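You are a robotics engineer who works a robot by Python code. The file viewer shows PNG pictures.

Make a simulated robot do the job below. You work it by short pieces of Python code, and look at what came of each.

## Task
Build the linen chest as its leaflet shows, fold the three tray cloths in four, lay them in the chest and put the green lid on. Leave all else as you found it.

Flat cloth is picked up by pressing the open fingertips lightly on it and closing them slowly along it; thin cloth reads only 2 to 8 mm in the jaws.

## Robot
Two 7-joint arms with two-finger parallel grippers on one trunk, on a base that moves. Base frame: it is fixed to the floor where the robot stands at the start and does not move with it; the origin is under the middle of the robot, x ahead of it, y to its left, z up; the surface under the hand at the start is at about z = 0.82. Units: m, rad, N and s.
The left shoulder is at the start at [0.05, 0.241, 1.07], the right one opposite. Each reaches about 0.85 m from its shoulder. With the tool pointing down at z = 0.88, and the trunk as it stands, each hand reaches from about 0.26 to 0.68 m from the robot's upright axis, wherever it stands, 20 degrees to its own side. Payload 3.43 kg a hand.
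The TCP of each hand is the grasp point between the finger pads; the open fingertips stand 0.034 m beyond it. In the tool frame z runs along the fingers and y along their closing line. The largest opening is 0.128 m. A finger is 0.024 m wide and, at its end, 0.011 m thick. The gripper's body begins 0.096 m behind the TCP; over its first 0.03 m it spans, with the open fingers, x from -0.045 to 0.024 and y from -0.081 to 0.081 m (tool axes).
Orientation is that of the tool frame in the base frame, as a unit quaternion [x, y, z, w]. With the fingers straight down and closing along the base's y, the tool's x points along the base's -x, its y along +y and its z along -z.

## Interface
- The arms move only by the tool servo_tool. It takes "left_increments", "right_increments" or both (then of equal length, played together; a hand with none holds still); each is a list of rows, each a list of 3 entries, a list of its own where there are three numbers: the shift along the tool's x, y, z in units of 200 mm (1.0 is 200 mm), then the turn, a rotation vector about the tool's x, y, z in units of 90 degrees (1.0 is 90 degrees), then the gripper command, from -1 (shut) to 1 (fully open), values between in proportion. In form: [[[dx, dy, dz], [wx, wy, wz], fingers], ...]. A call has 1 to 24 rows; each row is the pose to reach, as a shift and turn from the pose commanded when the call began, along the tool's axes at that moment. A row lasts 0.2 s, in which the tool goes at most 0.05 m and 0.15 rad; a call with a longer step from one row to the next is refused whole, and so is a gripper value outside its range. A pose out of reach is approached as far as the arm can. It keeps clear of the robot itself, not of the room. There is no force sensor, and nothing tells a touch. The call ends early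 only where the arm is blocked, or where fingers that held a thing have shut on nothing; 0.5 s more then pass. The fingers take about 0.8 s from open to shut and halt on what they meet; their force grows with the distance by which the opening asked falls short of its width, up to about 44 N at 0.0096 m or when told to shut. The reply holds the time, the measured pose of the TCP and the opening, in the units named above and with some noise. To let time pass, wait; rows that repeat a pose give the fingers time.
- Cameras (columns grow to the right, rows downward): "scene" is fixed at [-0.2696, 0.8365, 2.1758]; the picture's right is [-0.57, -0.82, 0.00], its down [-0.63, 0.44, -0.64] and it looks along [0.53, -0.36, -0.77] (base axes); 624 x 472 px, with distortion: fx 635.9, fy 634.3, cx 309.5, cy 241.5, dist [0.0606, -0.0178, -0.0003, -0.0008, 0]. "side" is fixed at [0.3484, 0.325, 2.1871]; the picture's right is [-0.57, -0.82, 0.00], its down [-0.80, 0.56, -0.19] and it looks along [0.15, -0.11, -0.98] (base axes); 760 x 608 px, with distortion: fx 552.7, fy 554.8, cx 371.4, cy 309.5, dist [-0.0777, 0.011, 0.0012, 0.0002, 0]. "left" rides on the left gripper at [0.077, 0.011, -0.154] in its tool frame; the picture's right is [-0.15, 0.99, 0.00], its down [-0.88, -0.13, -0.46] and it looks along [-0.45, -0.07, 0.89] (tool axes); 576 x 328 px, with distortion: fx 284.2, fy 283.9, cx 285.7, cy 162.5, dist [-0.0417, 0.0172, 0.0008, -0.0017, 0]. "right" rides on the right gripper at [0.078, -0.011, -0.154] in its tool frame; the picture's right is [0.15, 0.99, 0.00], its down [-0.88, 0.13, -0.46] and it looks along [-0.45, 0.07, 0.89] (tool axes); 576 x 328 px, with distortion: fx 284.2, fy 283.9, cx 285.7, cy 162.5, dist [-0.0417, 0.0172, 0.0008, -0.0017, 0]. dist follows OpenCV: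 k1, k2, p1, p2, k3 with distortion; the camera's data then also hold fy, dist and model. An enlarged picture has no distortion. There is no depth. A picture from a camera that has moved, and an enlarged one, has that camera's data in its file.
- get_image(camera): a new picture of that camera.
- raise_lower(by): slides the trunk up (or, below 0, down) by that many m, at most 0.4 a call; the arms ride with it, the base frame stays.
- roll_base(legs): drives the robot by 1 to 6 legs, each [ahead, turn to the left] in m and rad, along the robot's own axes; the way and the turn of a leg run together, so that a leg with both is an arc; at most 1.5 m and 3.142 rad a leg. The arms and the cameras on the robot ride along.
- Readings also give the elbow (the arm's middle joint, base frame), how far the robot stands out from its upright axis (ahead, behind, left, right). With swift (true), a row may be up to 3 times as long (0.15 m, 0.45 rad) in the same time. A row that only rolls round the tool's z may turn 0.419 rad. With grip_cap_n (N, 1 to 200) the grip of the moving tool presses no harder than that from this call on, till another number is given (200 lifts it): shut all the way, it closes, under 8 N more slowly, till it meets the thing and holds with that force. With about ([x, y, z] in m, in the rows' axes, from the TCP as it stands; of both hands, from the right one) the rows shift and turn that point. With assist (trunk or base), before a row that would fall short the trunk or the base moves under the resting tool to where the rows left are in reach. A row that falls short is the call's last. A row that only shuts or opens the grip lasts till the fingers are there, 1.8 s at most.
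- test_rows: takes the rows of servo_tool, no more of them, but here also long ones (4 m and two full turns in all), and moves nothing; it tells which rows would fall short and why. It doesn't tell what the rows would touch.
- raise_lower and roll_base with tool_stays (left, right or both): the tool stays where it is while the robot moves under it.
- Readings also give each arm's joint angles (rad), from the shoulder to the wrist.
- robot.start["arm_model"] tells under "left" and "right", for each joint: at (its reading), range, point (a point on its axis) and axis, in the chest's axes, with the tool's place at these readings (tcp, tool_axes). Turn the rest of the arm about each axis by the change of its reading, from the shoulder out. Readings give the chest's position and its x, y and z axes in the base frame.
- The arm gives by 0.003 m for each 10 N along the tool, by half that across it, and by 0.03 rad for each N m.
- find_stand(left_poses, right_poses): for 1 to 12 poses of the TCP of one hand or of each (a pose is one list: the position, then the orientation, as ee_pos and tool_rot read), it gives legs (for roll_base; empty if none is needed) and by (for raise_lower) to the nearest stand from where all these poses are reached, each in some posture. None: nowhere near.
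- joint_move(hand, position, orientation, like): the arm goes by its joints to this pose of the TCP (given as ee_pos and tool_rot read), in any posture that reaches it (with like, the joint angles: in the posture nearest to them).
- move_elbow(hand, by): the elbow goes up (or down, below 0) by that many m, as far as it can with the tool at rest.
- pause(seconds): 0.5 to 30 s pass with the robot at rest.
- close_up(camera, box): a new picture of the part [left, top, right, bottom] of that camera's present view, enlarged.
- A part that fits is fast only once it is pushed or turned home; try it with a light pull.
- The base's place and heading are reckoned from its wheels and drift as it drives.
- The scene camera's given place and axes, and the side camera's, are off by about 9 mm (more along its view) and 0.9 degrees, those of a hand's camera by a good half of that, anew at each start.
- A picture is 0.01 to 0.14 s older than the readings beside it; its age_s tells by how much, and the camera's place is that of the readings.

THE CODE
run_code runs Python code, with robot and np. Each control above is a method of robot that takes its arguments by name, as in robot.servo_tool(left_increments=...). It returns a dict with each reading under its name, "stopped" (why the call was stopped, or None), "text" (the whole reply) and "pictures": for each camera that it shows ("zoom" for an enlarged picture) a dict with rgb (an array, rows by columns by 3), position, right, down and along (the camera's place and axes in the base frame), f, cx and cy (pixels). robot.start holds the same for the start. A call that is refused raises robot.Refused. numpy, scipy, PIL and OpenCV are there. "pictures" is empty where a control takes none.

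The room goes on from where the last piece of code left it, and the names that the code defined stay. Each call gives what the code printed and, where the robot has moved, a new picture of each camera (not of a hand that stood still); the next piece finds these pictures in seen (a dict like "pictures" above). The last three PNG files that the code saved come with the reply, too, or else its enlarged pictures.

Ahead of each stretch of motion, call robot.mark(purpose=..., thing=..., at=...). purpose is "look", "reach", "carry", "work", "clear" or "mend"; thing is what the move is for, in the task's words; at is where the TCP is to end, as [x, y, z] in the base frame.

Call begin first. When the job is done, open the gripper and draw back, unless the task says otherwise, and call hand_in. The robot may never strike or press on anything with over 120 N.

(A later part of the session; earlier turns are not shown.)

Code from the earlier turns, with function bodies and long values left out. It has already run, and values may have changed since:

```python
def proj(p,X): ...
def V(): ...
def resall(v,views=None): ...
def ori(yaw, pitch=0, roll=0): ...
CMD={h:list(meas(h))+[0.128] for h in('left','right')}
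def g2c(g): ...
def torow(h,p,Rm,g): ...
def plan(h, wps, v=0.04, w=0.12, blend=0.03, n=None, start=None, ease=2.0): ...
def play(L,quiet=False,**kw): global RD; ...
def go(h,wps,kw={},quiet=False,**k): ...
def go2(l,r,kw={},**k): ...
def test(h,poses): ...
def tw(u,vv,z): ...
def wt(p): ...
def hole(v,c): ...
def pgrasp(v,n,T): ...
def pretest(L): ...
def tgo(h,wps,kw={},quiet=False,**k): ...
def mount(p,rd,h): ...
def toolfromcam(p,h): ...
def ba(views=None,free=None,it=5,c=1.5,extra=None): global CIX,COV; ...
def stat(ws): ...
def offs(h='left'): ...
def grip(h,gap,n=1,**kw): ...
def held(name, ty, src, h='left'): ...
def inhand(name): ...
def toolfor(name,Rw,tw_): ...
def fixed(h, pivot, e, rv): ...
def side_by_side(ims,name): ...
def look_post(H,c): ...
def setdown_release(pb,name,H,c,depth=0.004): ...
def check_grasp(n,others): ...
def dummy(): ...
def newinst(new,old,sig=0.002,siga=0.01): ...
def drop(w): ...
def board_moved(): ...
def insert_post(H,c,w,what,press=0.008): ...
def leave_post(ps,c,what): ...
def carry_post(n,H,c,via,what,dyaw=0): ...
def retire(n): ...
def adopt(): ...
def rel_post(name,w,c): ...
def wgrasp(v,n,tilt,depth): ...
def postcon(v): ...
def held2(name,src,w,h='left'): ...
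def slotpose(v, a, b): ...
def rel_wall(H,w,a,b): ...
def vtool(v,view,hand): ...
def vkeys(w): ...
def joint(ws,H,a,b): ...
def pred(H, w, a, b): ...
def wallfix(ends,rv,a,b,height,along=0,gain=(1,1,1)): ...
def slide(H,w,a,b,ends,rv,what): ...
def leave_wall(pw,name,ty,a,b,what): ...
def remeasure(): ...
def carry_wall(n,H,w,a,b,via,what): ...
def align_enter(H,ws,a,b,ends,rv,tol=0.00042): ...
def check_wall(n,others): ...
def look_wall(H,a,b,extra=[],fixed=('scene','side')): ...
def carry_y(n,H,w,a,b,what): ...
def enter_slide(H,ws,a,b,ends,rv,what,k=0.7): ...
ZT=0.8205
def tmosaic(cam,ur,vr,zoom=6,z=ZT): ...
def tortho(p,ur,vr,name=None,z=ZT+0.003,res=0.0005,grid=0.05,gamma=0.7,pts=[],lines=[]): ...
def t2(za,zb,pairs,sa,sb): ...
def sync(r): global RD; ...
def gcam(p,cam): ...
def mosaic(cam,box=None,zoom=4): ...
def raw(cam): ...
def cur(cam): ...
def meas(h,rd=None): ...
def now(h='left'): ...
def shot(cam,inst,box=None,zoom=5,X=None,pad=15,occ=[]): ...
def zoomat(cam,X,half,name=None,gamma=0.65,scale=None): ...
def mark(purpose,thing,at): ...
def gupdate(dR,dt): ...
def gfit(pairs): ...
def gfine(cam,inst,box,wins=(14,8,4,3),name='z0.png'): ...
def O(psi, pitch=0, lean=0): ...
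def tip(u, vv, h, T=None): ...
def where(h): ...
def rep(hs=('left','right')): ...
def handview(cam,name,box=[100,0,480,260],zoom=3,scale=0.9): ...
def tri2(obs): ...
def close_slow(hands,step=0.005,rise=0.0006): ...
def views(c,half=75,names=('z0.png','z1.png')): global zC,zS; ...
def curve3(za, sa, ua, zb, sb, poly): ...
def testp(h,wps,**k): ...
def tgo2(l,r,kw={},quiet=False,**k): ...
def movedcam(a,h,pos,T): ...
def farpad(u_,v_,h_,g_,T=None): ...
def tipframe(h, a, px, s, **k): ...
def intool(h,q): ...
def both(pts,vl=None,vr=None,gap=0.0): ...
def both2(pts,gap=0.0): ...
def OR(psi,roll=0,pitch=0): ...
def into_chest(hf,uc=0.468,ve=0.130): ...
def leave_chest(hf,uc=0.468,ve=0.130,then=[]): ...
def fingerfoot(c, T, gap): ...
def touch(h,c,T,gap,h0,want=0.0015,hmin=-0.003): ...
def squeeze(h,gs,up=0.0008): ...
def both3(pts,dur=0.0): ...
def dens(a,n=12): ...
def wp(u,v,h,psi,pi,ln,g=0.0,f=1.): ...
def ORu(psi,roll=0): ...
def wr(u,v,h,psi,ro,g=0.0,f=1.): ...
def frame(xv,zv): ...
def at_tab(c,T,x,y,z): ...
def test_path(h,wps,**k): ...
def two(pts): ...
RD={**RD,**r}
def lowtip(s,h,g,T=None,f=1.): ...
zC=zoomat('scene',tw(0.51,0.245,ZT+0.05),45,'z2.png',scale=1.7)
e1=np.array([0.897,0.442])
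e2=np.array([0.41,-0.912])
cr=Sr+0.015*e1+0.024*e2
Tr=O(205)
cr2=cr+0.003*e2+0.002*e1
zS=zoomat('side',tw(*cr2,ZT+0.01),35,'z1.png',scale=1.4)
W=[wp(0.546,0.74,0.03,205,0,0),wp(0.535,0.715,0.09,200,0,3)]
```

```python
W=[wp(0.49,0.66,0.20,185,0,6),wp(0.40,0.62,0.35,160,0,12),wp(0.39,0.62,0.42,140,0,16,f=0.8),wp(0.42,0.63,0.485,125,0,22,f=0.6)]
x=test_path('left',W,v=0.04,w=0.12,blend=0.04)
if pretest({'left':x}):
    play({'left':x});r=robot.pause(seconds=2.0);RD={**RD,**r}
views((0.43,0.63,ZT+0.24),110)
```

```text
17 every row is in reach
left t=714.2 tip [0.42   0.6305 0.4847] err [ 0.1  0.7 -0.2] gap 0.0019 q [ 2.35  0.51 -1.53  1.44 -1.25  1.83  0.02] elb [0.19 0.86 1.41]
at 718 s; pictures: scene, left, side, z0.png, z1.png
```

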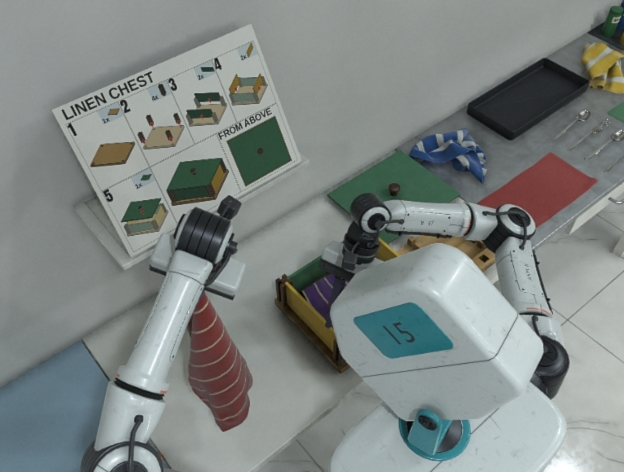

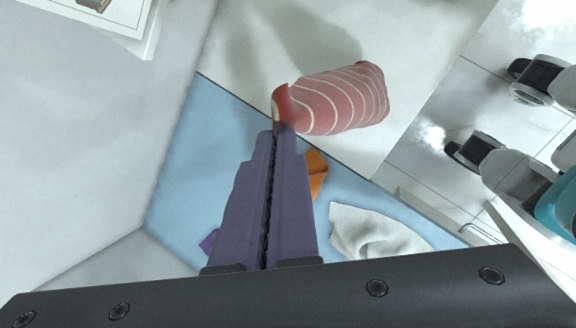

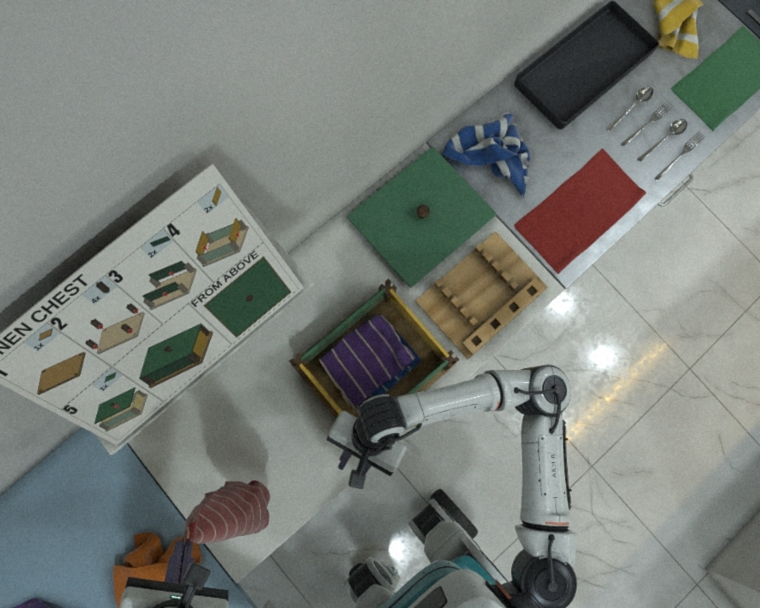

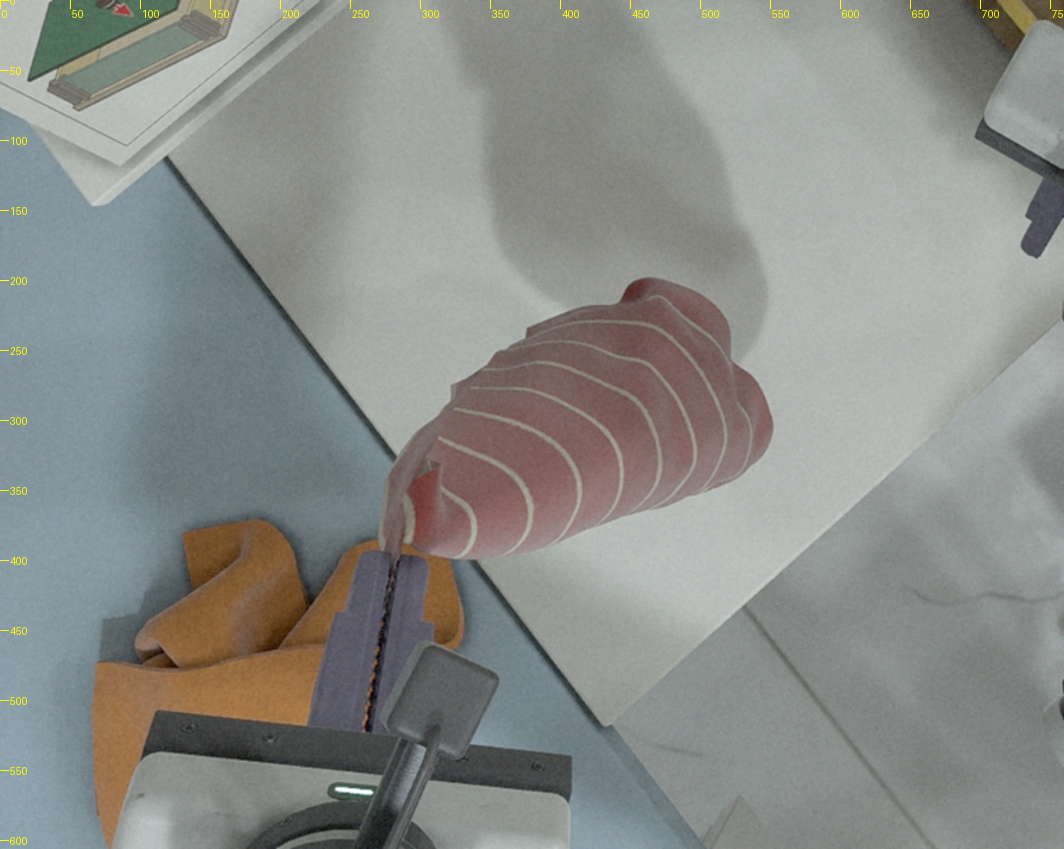

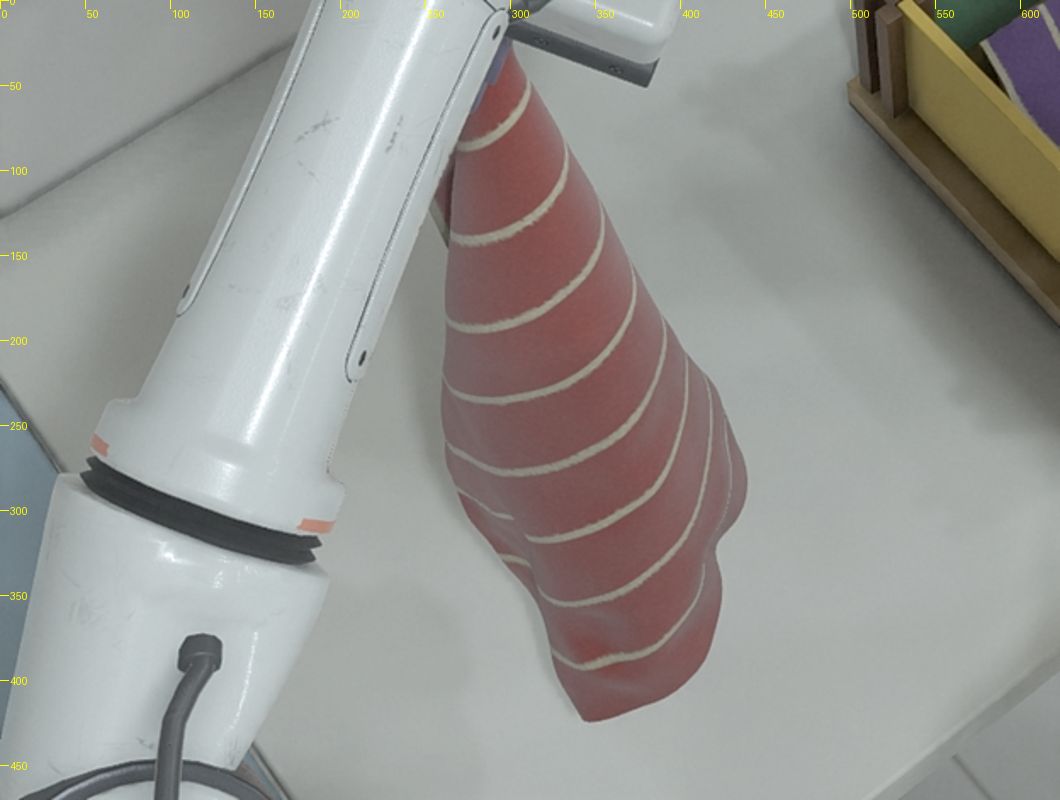

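```python
W=[wp(0.41,0.63,0.49,80,12,20),wp(0.40,0.63,0.495,35,25,10),wp(0.39,0.63,0.495,-5,33,0)]
x=test_path('left',W,v=0.04,w=0.12,blend=0.04)
mark('work','tray cloth',W[-1][0])
if pretest({'left':x}):
    play({'left':x});r=robot.pause(seconds=3.0);RD={**RD,**r}
views((0.40,0.62,ZT+0.22),100)
```

```text
21 every row is in reach
left t=725.6 tip [0.3902 0.6298 0.4945] err [ 0.4 -0.1 -0.4] gap 0.0019 q [ 2.44  0.65 -1.53  1.74 -1.27  1.7  -2.1 ] elb [0.15 0.9  1.41]
at 729 s; pictures: scene, left, side, z0.png, z1.png
```

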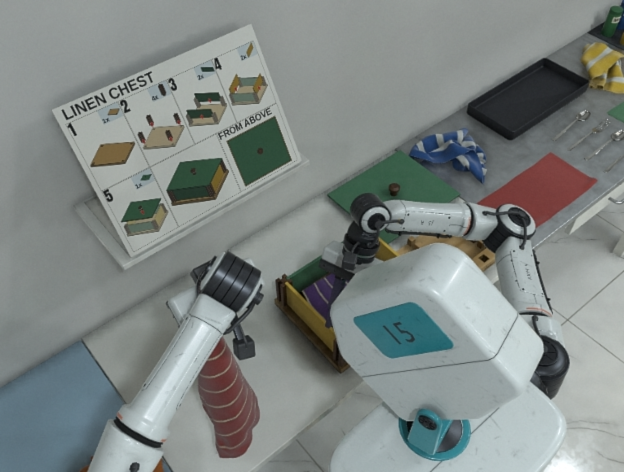

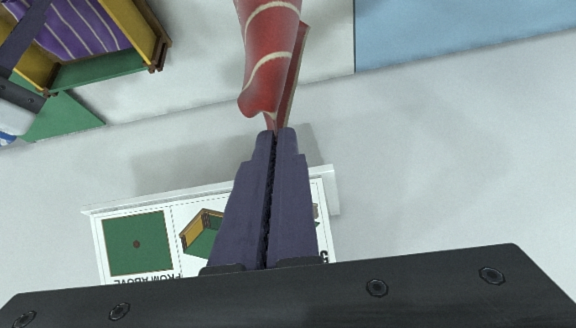

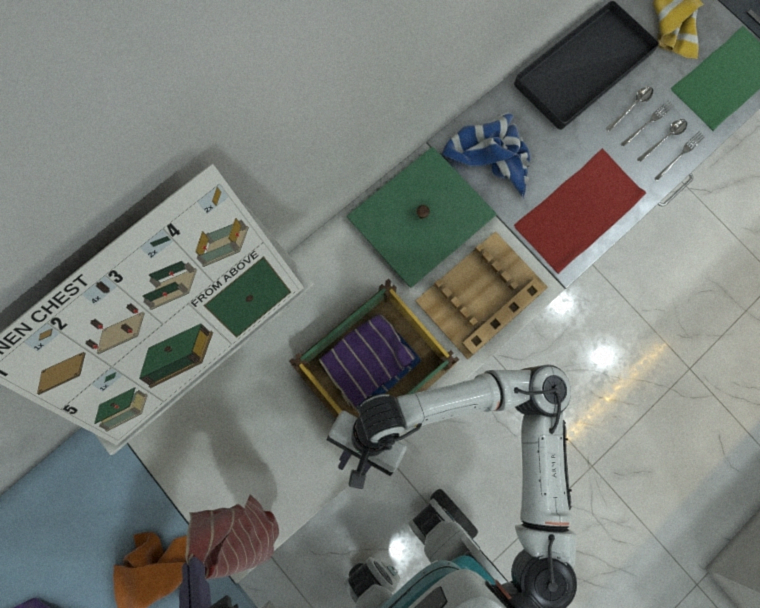

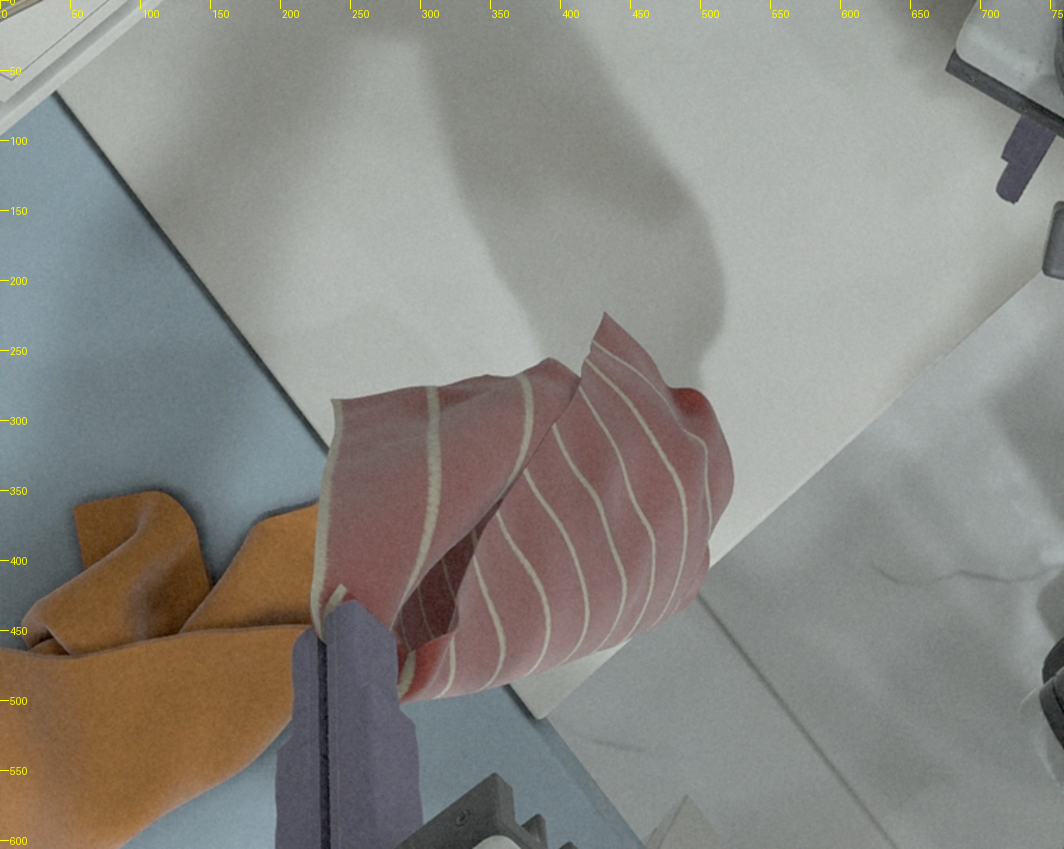

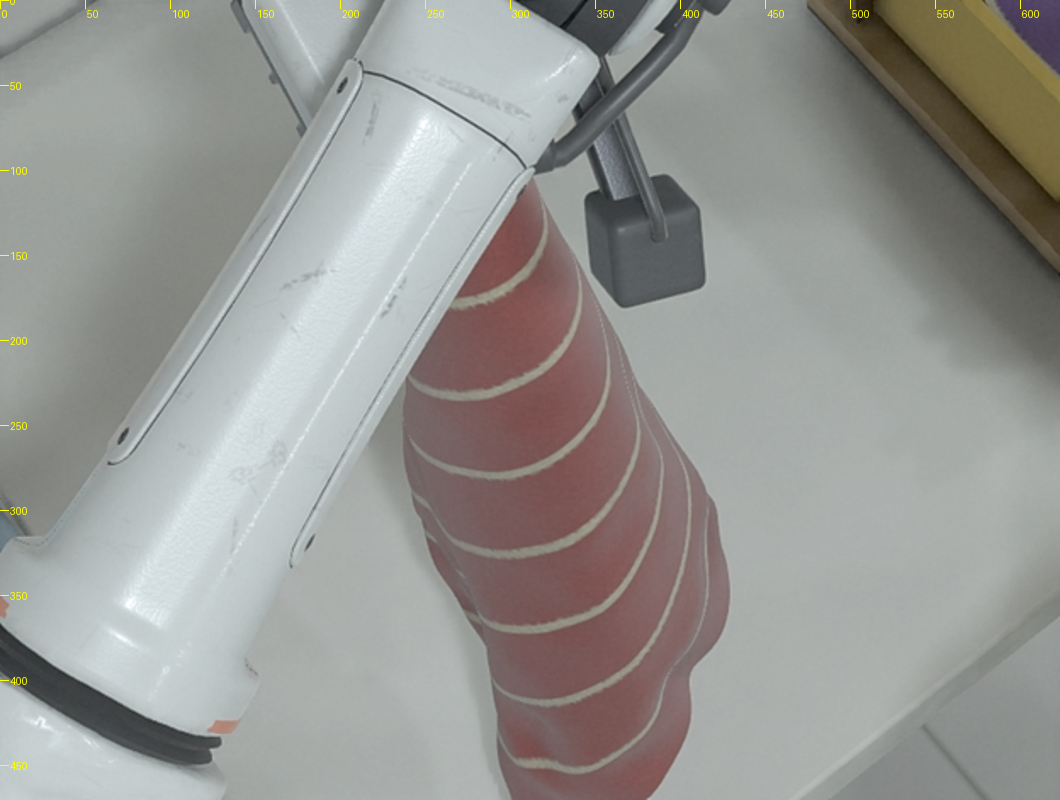

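```python
for ps in (-45,-55,-62):
    print(ps,end=' ');x=test_path('left',[wp(0.36,0.635,0.495,ps,33,0)],v=0.04,w=0.12)
for ps,pt,uu in [(-50,-72,0.365),(-40,-65,0.365),(-30,-55,0.375),(-20,-45,0.38)]:
    T_=O(ps,pt);c_=tw(uu,0.565,ZT+0.13)
    print(ps,pt,end=' ');x=test_path('right',[(at_tab(c_,T_,0,0,-0.07),T_,0.024),(at_tab(c_,T_,0,0,0.02),T_,0.024)],v=0.04,w=0.12)
```

```text
-45 8 every row is in reach
-55 9 every row is in reach
-62 10 every row is in reach
-50 -72 12 every row is in reach
-40 -65 11 right hand would fall short: row 8, 9 (row 8: joint 6 at its end (1 is at the shoulder); short by 0.01 m and 0.052 rad; another posture of the arm reaches the last pose; with assist the robot looks for a place from which the rows are in reach)
-30 -55 11 right hand would fall short: row 7, 8, 9, 10, 11 (row 7: joint 6 at its end (1 is at the shoulder); short by 0.004 m and 0.017 rad; the last pose is in reach with the trunk moved by -0.05 m; with assist the robot looks for a place from which the rows are in reach)
-20 -45 12 right hand would fall short: row 8, 9, 10, 11, 12 (row 8: joint 6 at its end (1 is at the shoulder); short by 0.012 m and 0.052 rad; no clear posture reaches the last pose from here; it does with the base 0.1 m ahead and 0.0 to the left; it does with the tool turned by [0.087, -0.209, -0.122] rad about the base axes; with assist the robot looks for a place from which the rows are in reach)
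at 729 s; pictures: scene, side
```

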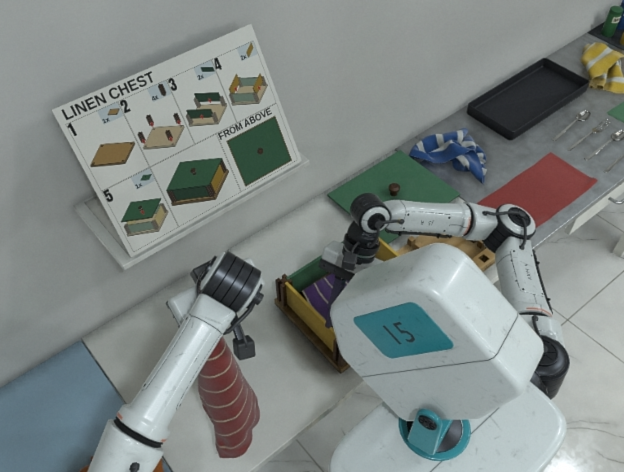

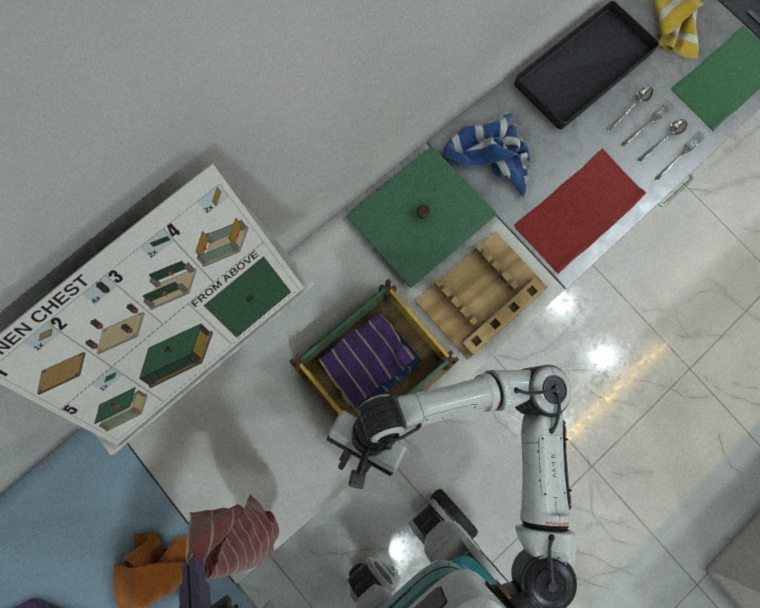

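```python
lw=[wp(0.375,0.635,0.495,-64,33,0)]
T_=O(-56,-72);c_=tw(0.374,0.567,ZT+0.135)
rw=[(at_tab(c_,T_,0,0,-0.095),T_,0.024)]
mark('reach','tray cloth',at_tab(c_,T_,0,0,0.02))
tgo2(lw,rw,v=0.03,w=0.09)
r=robot.pause(seconds=3.0);RD={**RD,**r}
views((0.375,0.58,ZT+0.17),70)
a=handview('right','z2.png',box=[100,0,480,260],zoom=3,scale=0.9)
```

```text
PRETEST left hand would fall short: row 13 (row 13: joint 6, 7 at its end (1 is at the shoulder); short by 0.004 m and 0.087 rad; another posture of the arm reaches the last pose; with assist the robot looks for a place from which the rows are in reach)
Traceback (most recent call last):
  File "code267", line 5, in <module>
    tgo2(lw,rw,v=0.03,w=0.09)
    ~~~~^^^^^^^^^^^^^^^^^^^^^
  File "code81", line 5, in tgo2
    if not pretest(L): raise RuntimeError('not in reach')
                       ^^^^^^^^^^^^^^^^^^^^^^^^^^^^^^^^^^
RuntimeError: not in reach
at 729 s; pictures: scene, side
```

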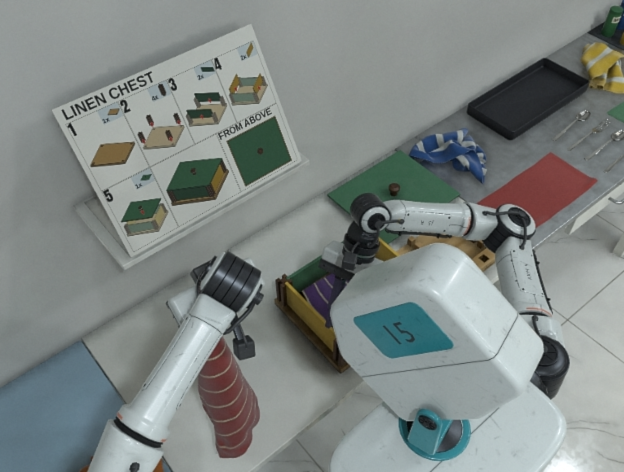

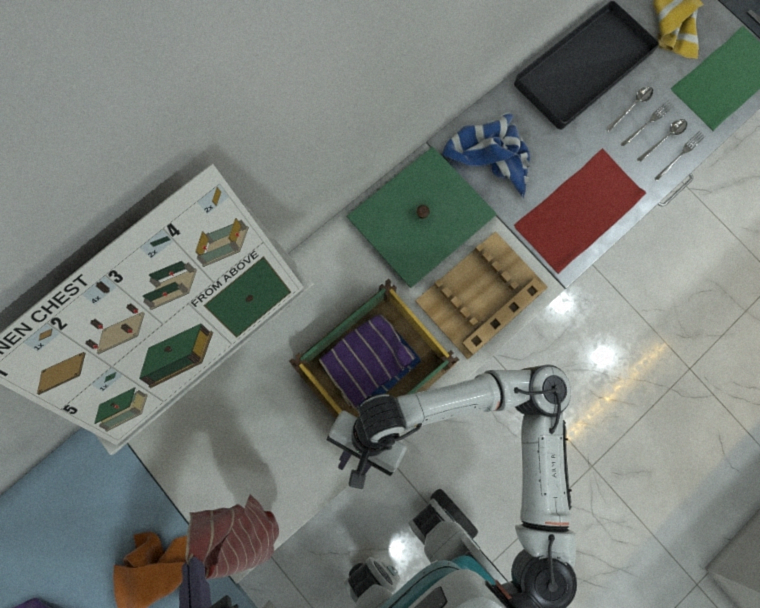

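```python
lw=[wp(0.365,0.635,0.495,-57,33,0)]
T_=O(-52,-72);c_=tw(0.372,0.567,ZT+0.135)
rw=[(at_tab(c_,T_,0,0,-0.095),T_,0.024)]
mark('reach','tray cloth',at_tab(c_,T_,0,0,0.02))
tgo2(lw,rw,v=0.03,w=0.09)
r=robot.pause(seconds=3.0);RD={**RD,**r}
views((0.375,0.58,ZT+0.17),70)
a=handview('right','z2.png',box=[100,0,480,260],zoom=3,scale=0.9)
```

```text
left t=731.7 tip [0.3655 0.6357 0.4948] err [ 0.4  0.7 -0.2] gap 0.002 q [ 1.97  0.79 -0.96  1.65 -1.16  1.82 -3.02] elb [0.19 0.93 1.31]
right t=731.7 tip [0.4258 0.4946 0.1659] err [-2.  -1.2  1.8] gap 0.024 q [ 1.29  0.03 -1.14  0.23 -0.91  1.94 -1.91] elb [0.29 0.25 1.14]
at 735 s; pictures: scene, right, left, side, z0.png, z1.png, z2.png
```

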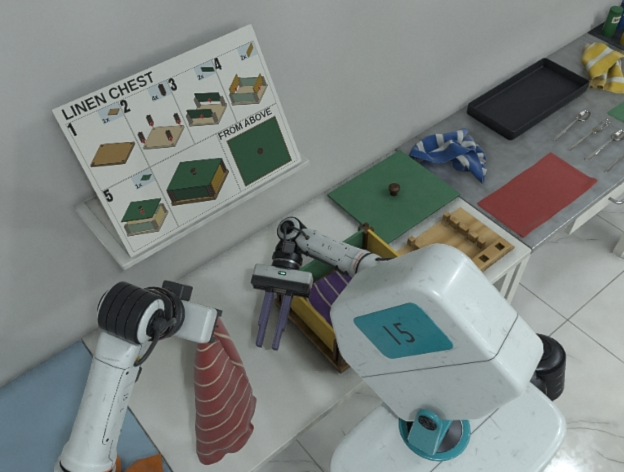

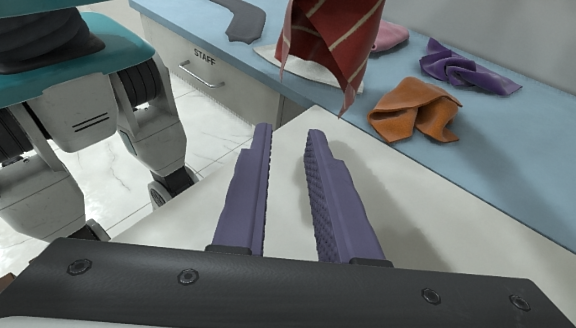

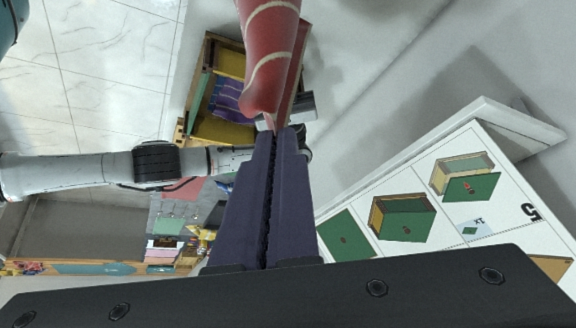

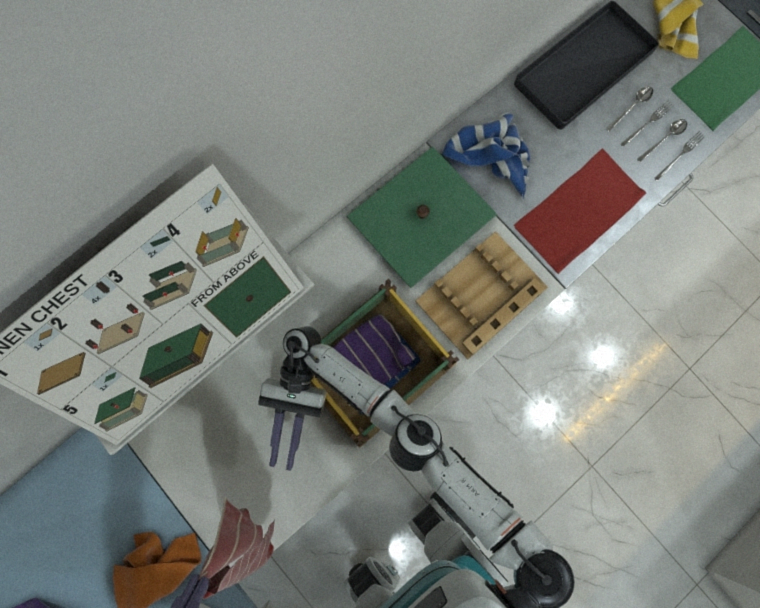

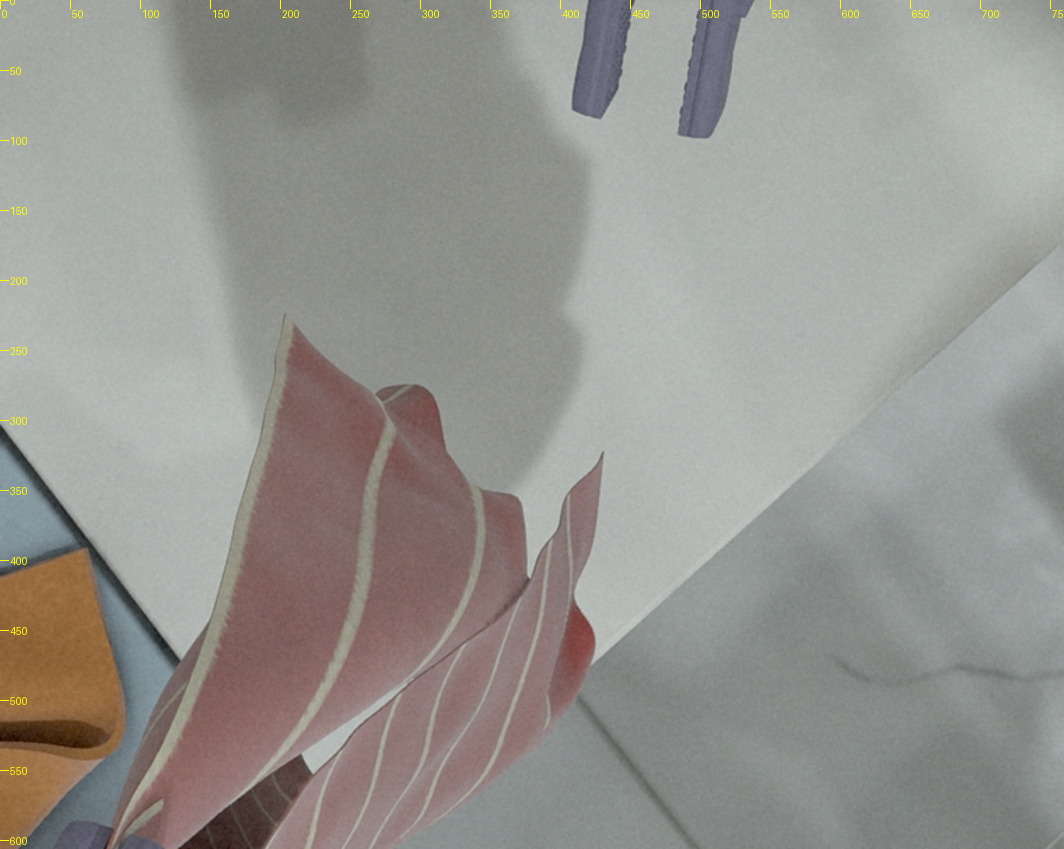

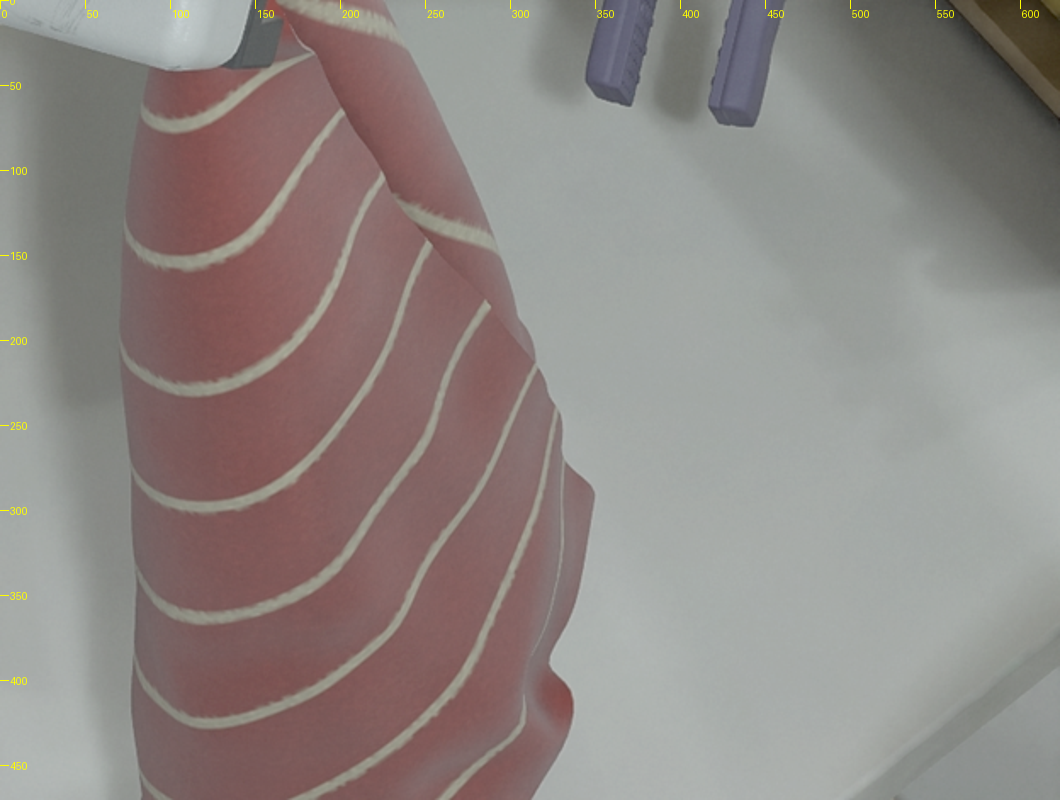

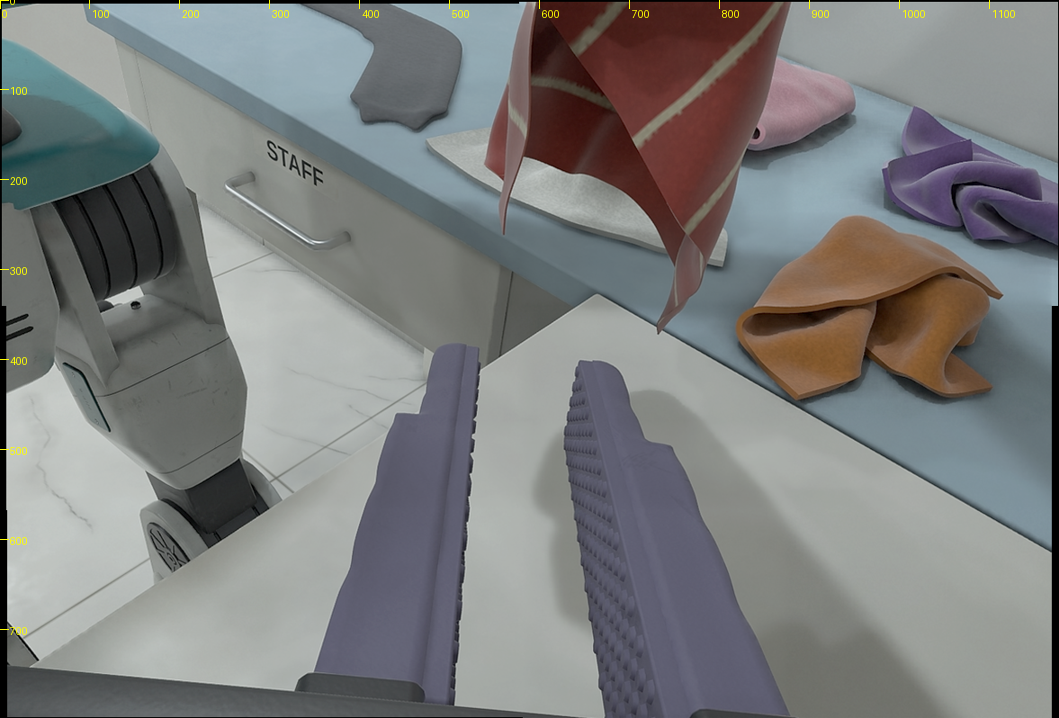

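```python
qc,e=tri2([(zS,(603,452),1.4),(zC,(595,492),1.7),(a,(504,235),0.9)]);print('corner',qc,e,intool('right',qc))
print(tri2([(zS,(603,452),1.4),(zC,(595,492),1.7)]),tri2([(zS,(603,452),1.4),(a,(504,235),0.9)]))
q9,e=tri2([(zS,(568,493),1.4),(zC,(565,460),1.7),(a,(510,100),0.9)]);print('s9',q9,e,intool('right',q9))
q8,e=tri2([(zS,(549,540),1.4),(zC,(556,408),1.7)]);print('s8',q8,e,intool('right',q8))
for p_ in [(600,490),(597,520),(585,560),(574,595)]:
    q,e,_=curve3(zS,1.4,p_,zC,1.7,[(595,492),(588,540),(578,595),(562,635),(549,660)]);print('short',p_,q,e,intool('right',q))
for nm,ps,pc in [('padL',(603,117),(633,105)),('padR',(679,135),(710,105))]:
    q,e=tri2([(zS,ps,1.4),(zC,pc,1.7)]);print(nm,q,e,intool('right',q))
p,T=meas('right')
for nm,z_,s_ in [('R',a,0.9),('S',zS,1.4),('C',zC,1.7)]:
    print(nm,[((proj(z_,[p+T@np.array([x_,y_,0.034])])[0]+.5)*s_).round(0).tolist() for x_,y_ in [(0.012,0.012),(-0.012,0.012),(0.012,-0.012),(-0.012,-0.012)]])
```

```text
corner [0.3531 0.577  0.1456] [0.0008, 0.0006, 0.0006] [ 0.0163 -0.0073  0.1105]
(array([0.3525, 0.5769, 0.1477]), [0.0001, 0.0001]) (array([0.3526, 0.5778, 0.1445]), [0.0003, 0.0003])
s9 [0.3474 0.5843 0.1897] [0.004, 0.0032, 0.0039] [ 0.0611 -0.0073  0.1051]
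s8 [0.3453 0.588  0.2211] [0.0, 0.0] [ 0.0922 -0.0067  0.099 ]
short (600, 490) [0.344  0.5847 0.1496] 0.0001 [ 0.0239 -0.0097  0.1203]
short (597, 520) [0.3378 0.5887 0.1599] 0.0001 [ 0.0359 -0.0122  0.1236]
short (585, 560) [0.3298 0.6046 0.1394] 0.0 [ 0.0221 -0.0088  0.1467]
short (574, 595) [0.3239 0.613  0.144 ] 0.0 [ 0.0297 -0.0083  0.1549]
padL [0.4332 0.5045 0.1677] [0.0019, 0.0019] [0.0031 0.0116 0.0027]
padR [0.4135 0.4892 0.1761] [0.0001, 0.0001] [ 0.0109 -0.0133 -0.    ]
R [[575.0, 353.0], [560.0, 437.0], [482.0, 341.0], [471.0, 426.0]]
S [[603.0, 121.0], [620.0, 91.0], [675.0, 136.0], [690.0, 106.0]]
C [[623.0, 88.0], [636.0, 106.0], [706.0, 104.0], [717.0, 122.0]]
at 735 s; pictures: none, as the robot has not moved
```

```python
T_=O(-52,-72);cb=tw(qc[0],qc[1],qc[2]+ZT)
W=[(at_tab(cb,T_,0.017,-0.001,-0.05),T_,0.024),(at_tab(cb,T_,0.017,-0.001,-0.012),T_,0.024,0.6)]
tgo('right',W,v=0.025)
views((0.355,0.575,ZT+0.16),40)
zR=zoomat('right',cb,80,'z2.png',scale=1.8)
```

```text
right t=736.7 tip [0.3545 0.5707 0.1656] err [-1.8 -0.7  0.5] gap 0.024 q [ 1.09  0.22 -1.12  1.   -0.89  1.56 -1.56] elb [0.27 0.19 1.08]
at 737 s; pictures: scene, right, side, z0.png, z1.png, z2.png
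```

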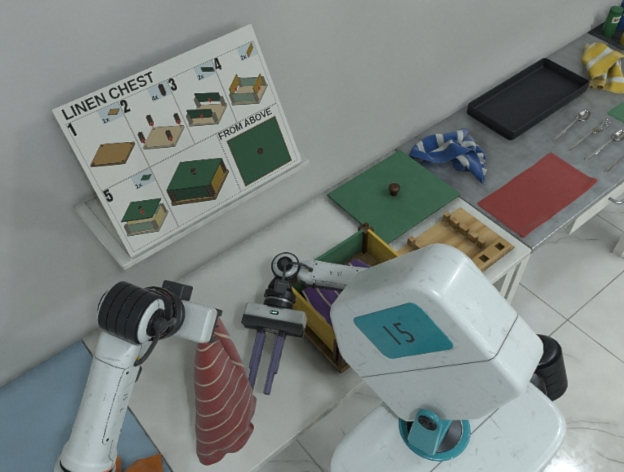

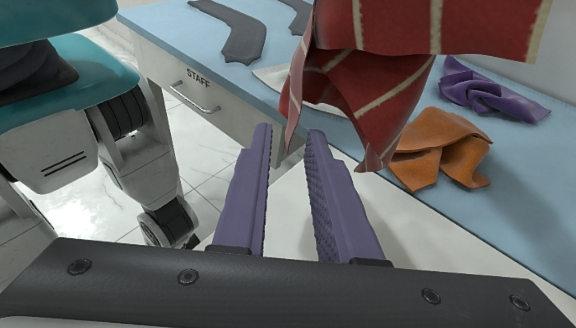

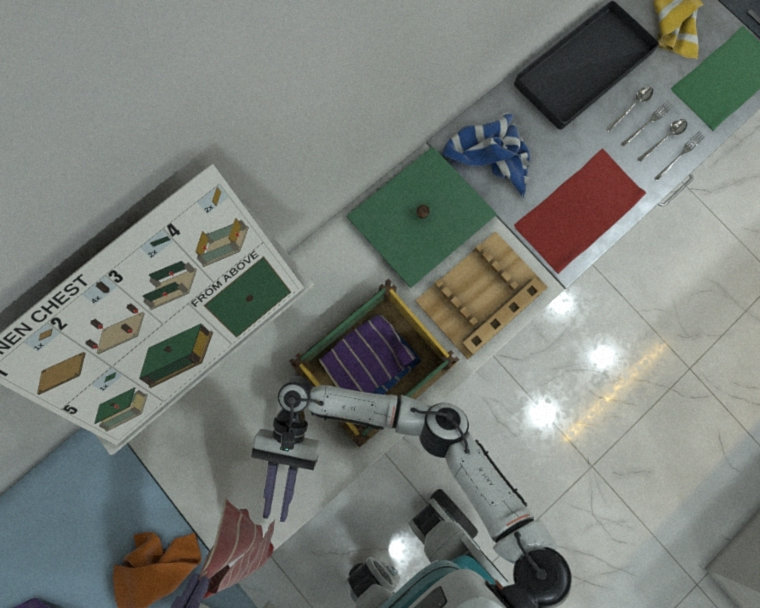

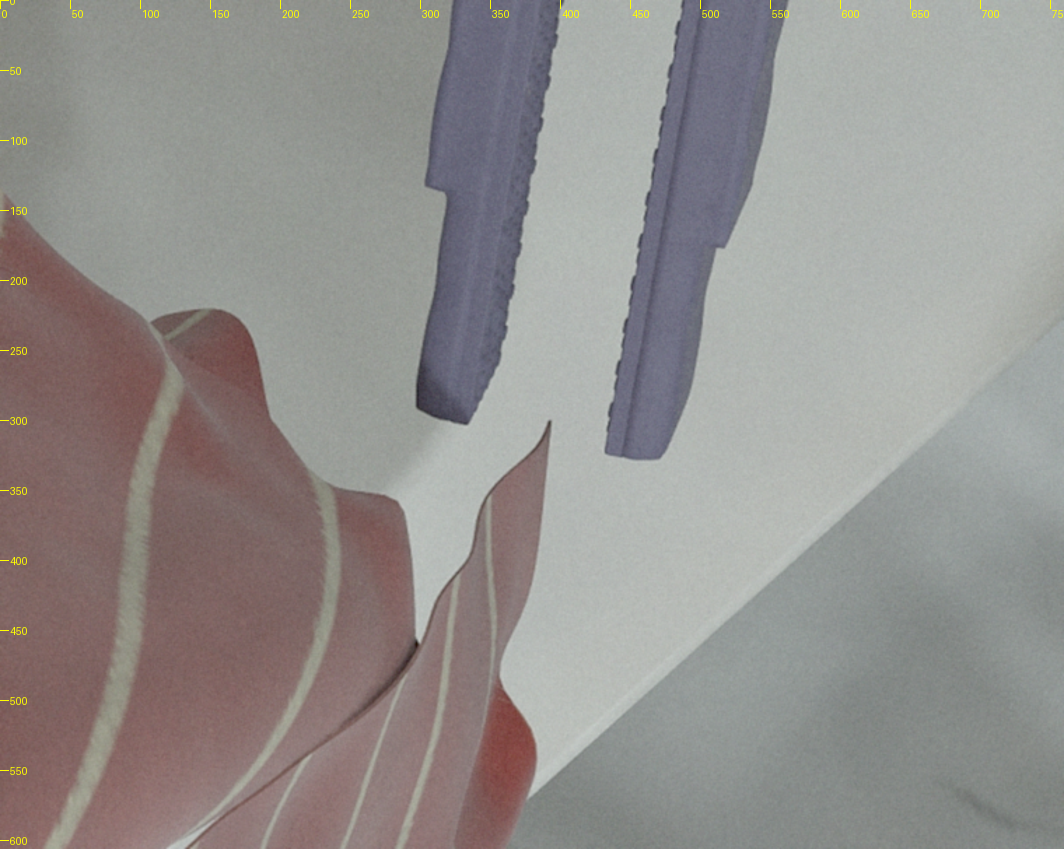

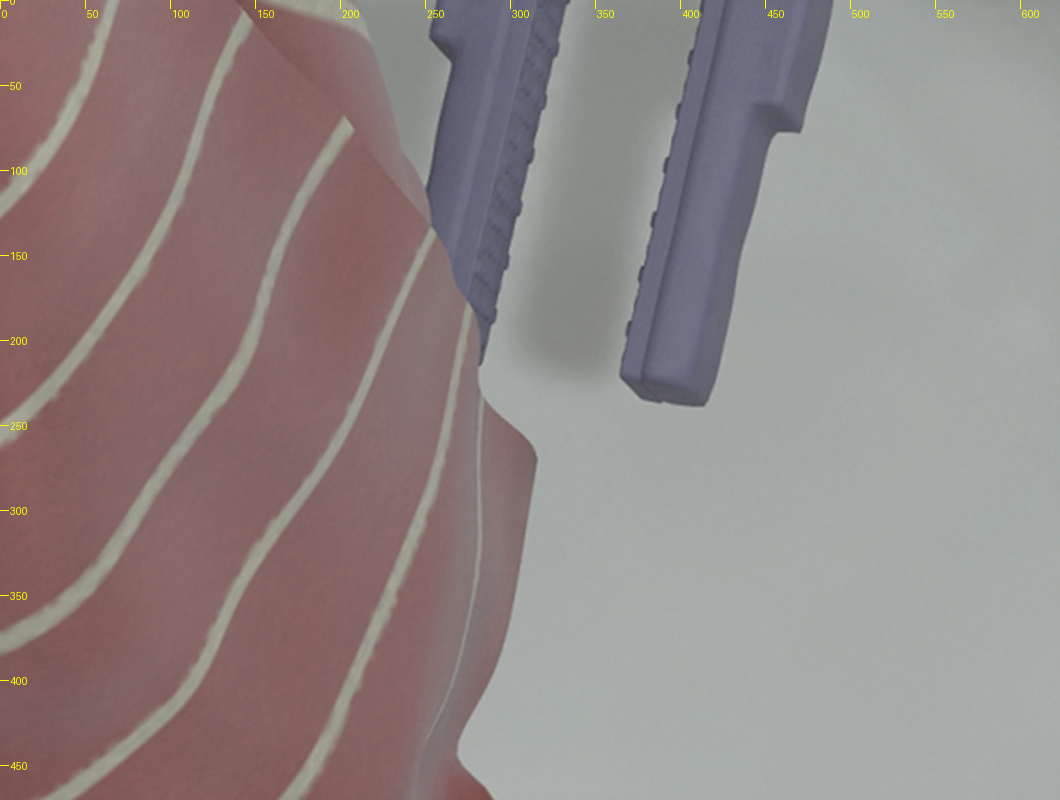

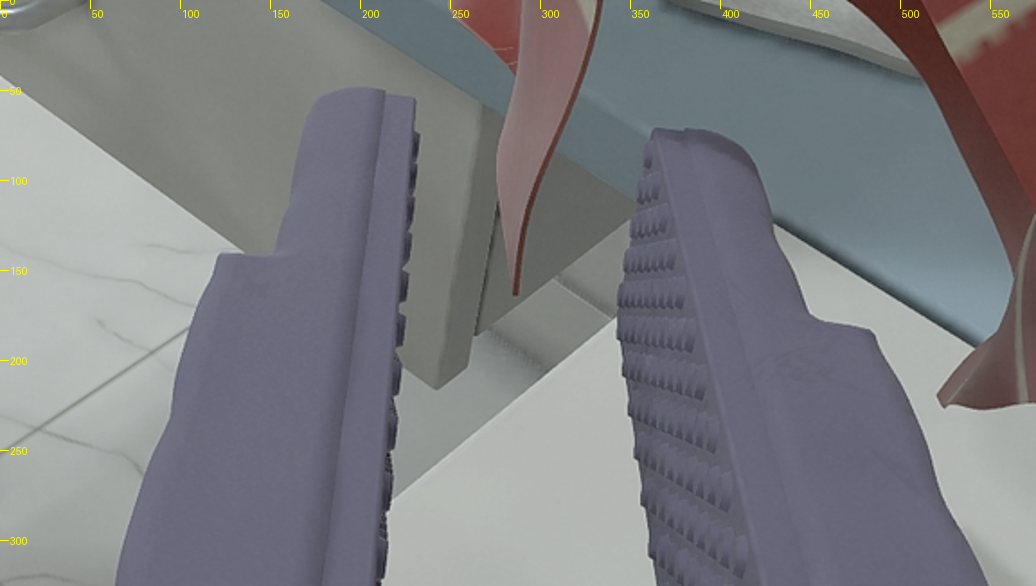

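```python
qc,e=tri2([(zS,(550,420),1.4),(zC,(538,460),1.7),(zR,(515,295),1.8)]);d_=intool('right',qc);print('corner',qc,e,d_)
q,e=tri2([(zS,(489,494),1.4),(zC,(482,395),1.7)]);print('s9',q,e,intool('right',q))
p,T=meas('right');p0=CMD['right'][0]
dl=np.array([d_[0]+0.0165,np.clip(d_[1],-0.003,0.003),d_[2]+0.026]);print(dl)
assert abs(dl[0])<0.012 and dl[2]<0.05
tgo('right',[(p0+T@dl,T_,0.024)],v=0.014)
zR=zoomat('right',cb,80,'z2.png',scale=1.8)
views((0.345,0.585,ZT+0.16),40)
```

```text
corner [0.3529 0.5766 0.1456] [0.0, 0.0001, 0.0001] [-0.0172  0.0023  0.0118]
s9 [0.3513 0.5848 0.1803] [0.0001, 0.0001] [0.0182 0.0061 0.0077]
[-0.0007  0.0023  0.0378]
right t=738.0 tip [0.335  0.6004 0.1525] err [-1.2 -0.5  0.1] gap 0.024 q [ 1.05  0.19 -1.14  1.06 -0.92  1.48 -1.53] elb [0.26 0.2  1.07]
at 738 s; pictures: scene, right, side, z2.png, z0.png, z1.png
```

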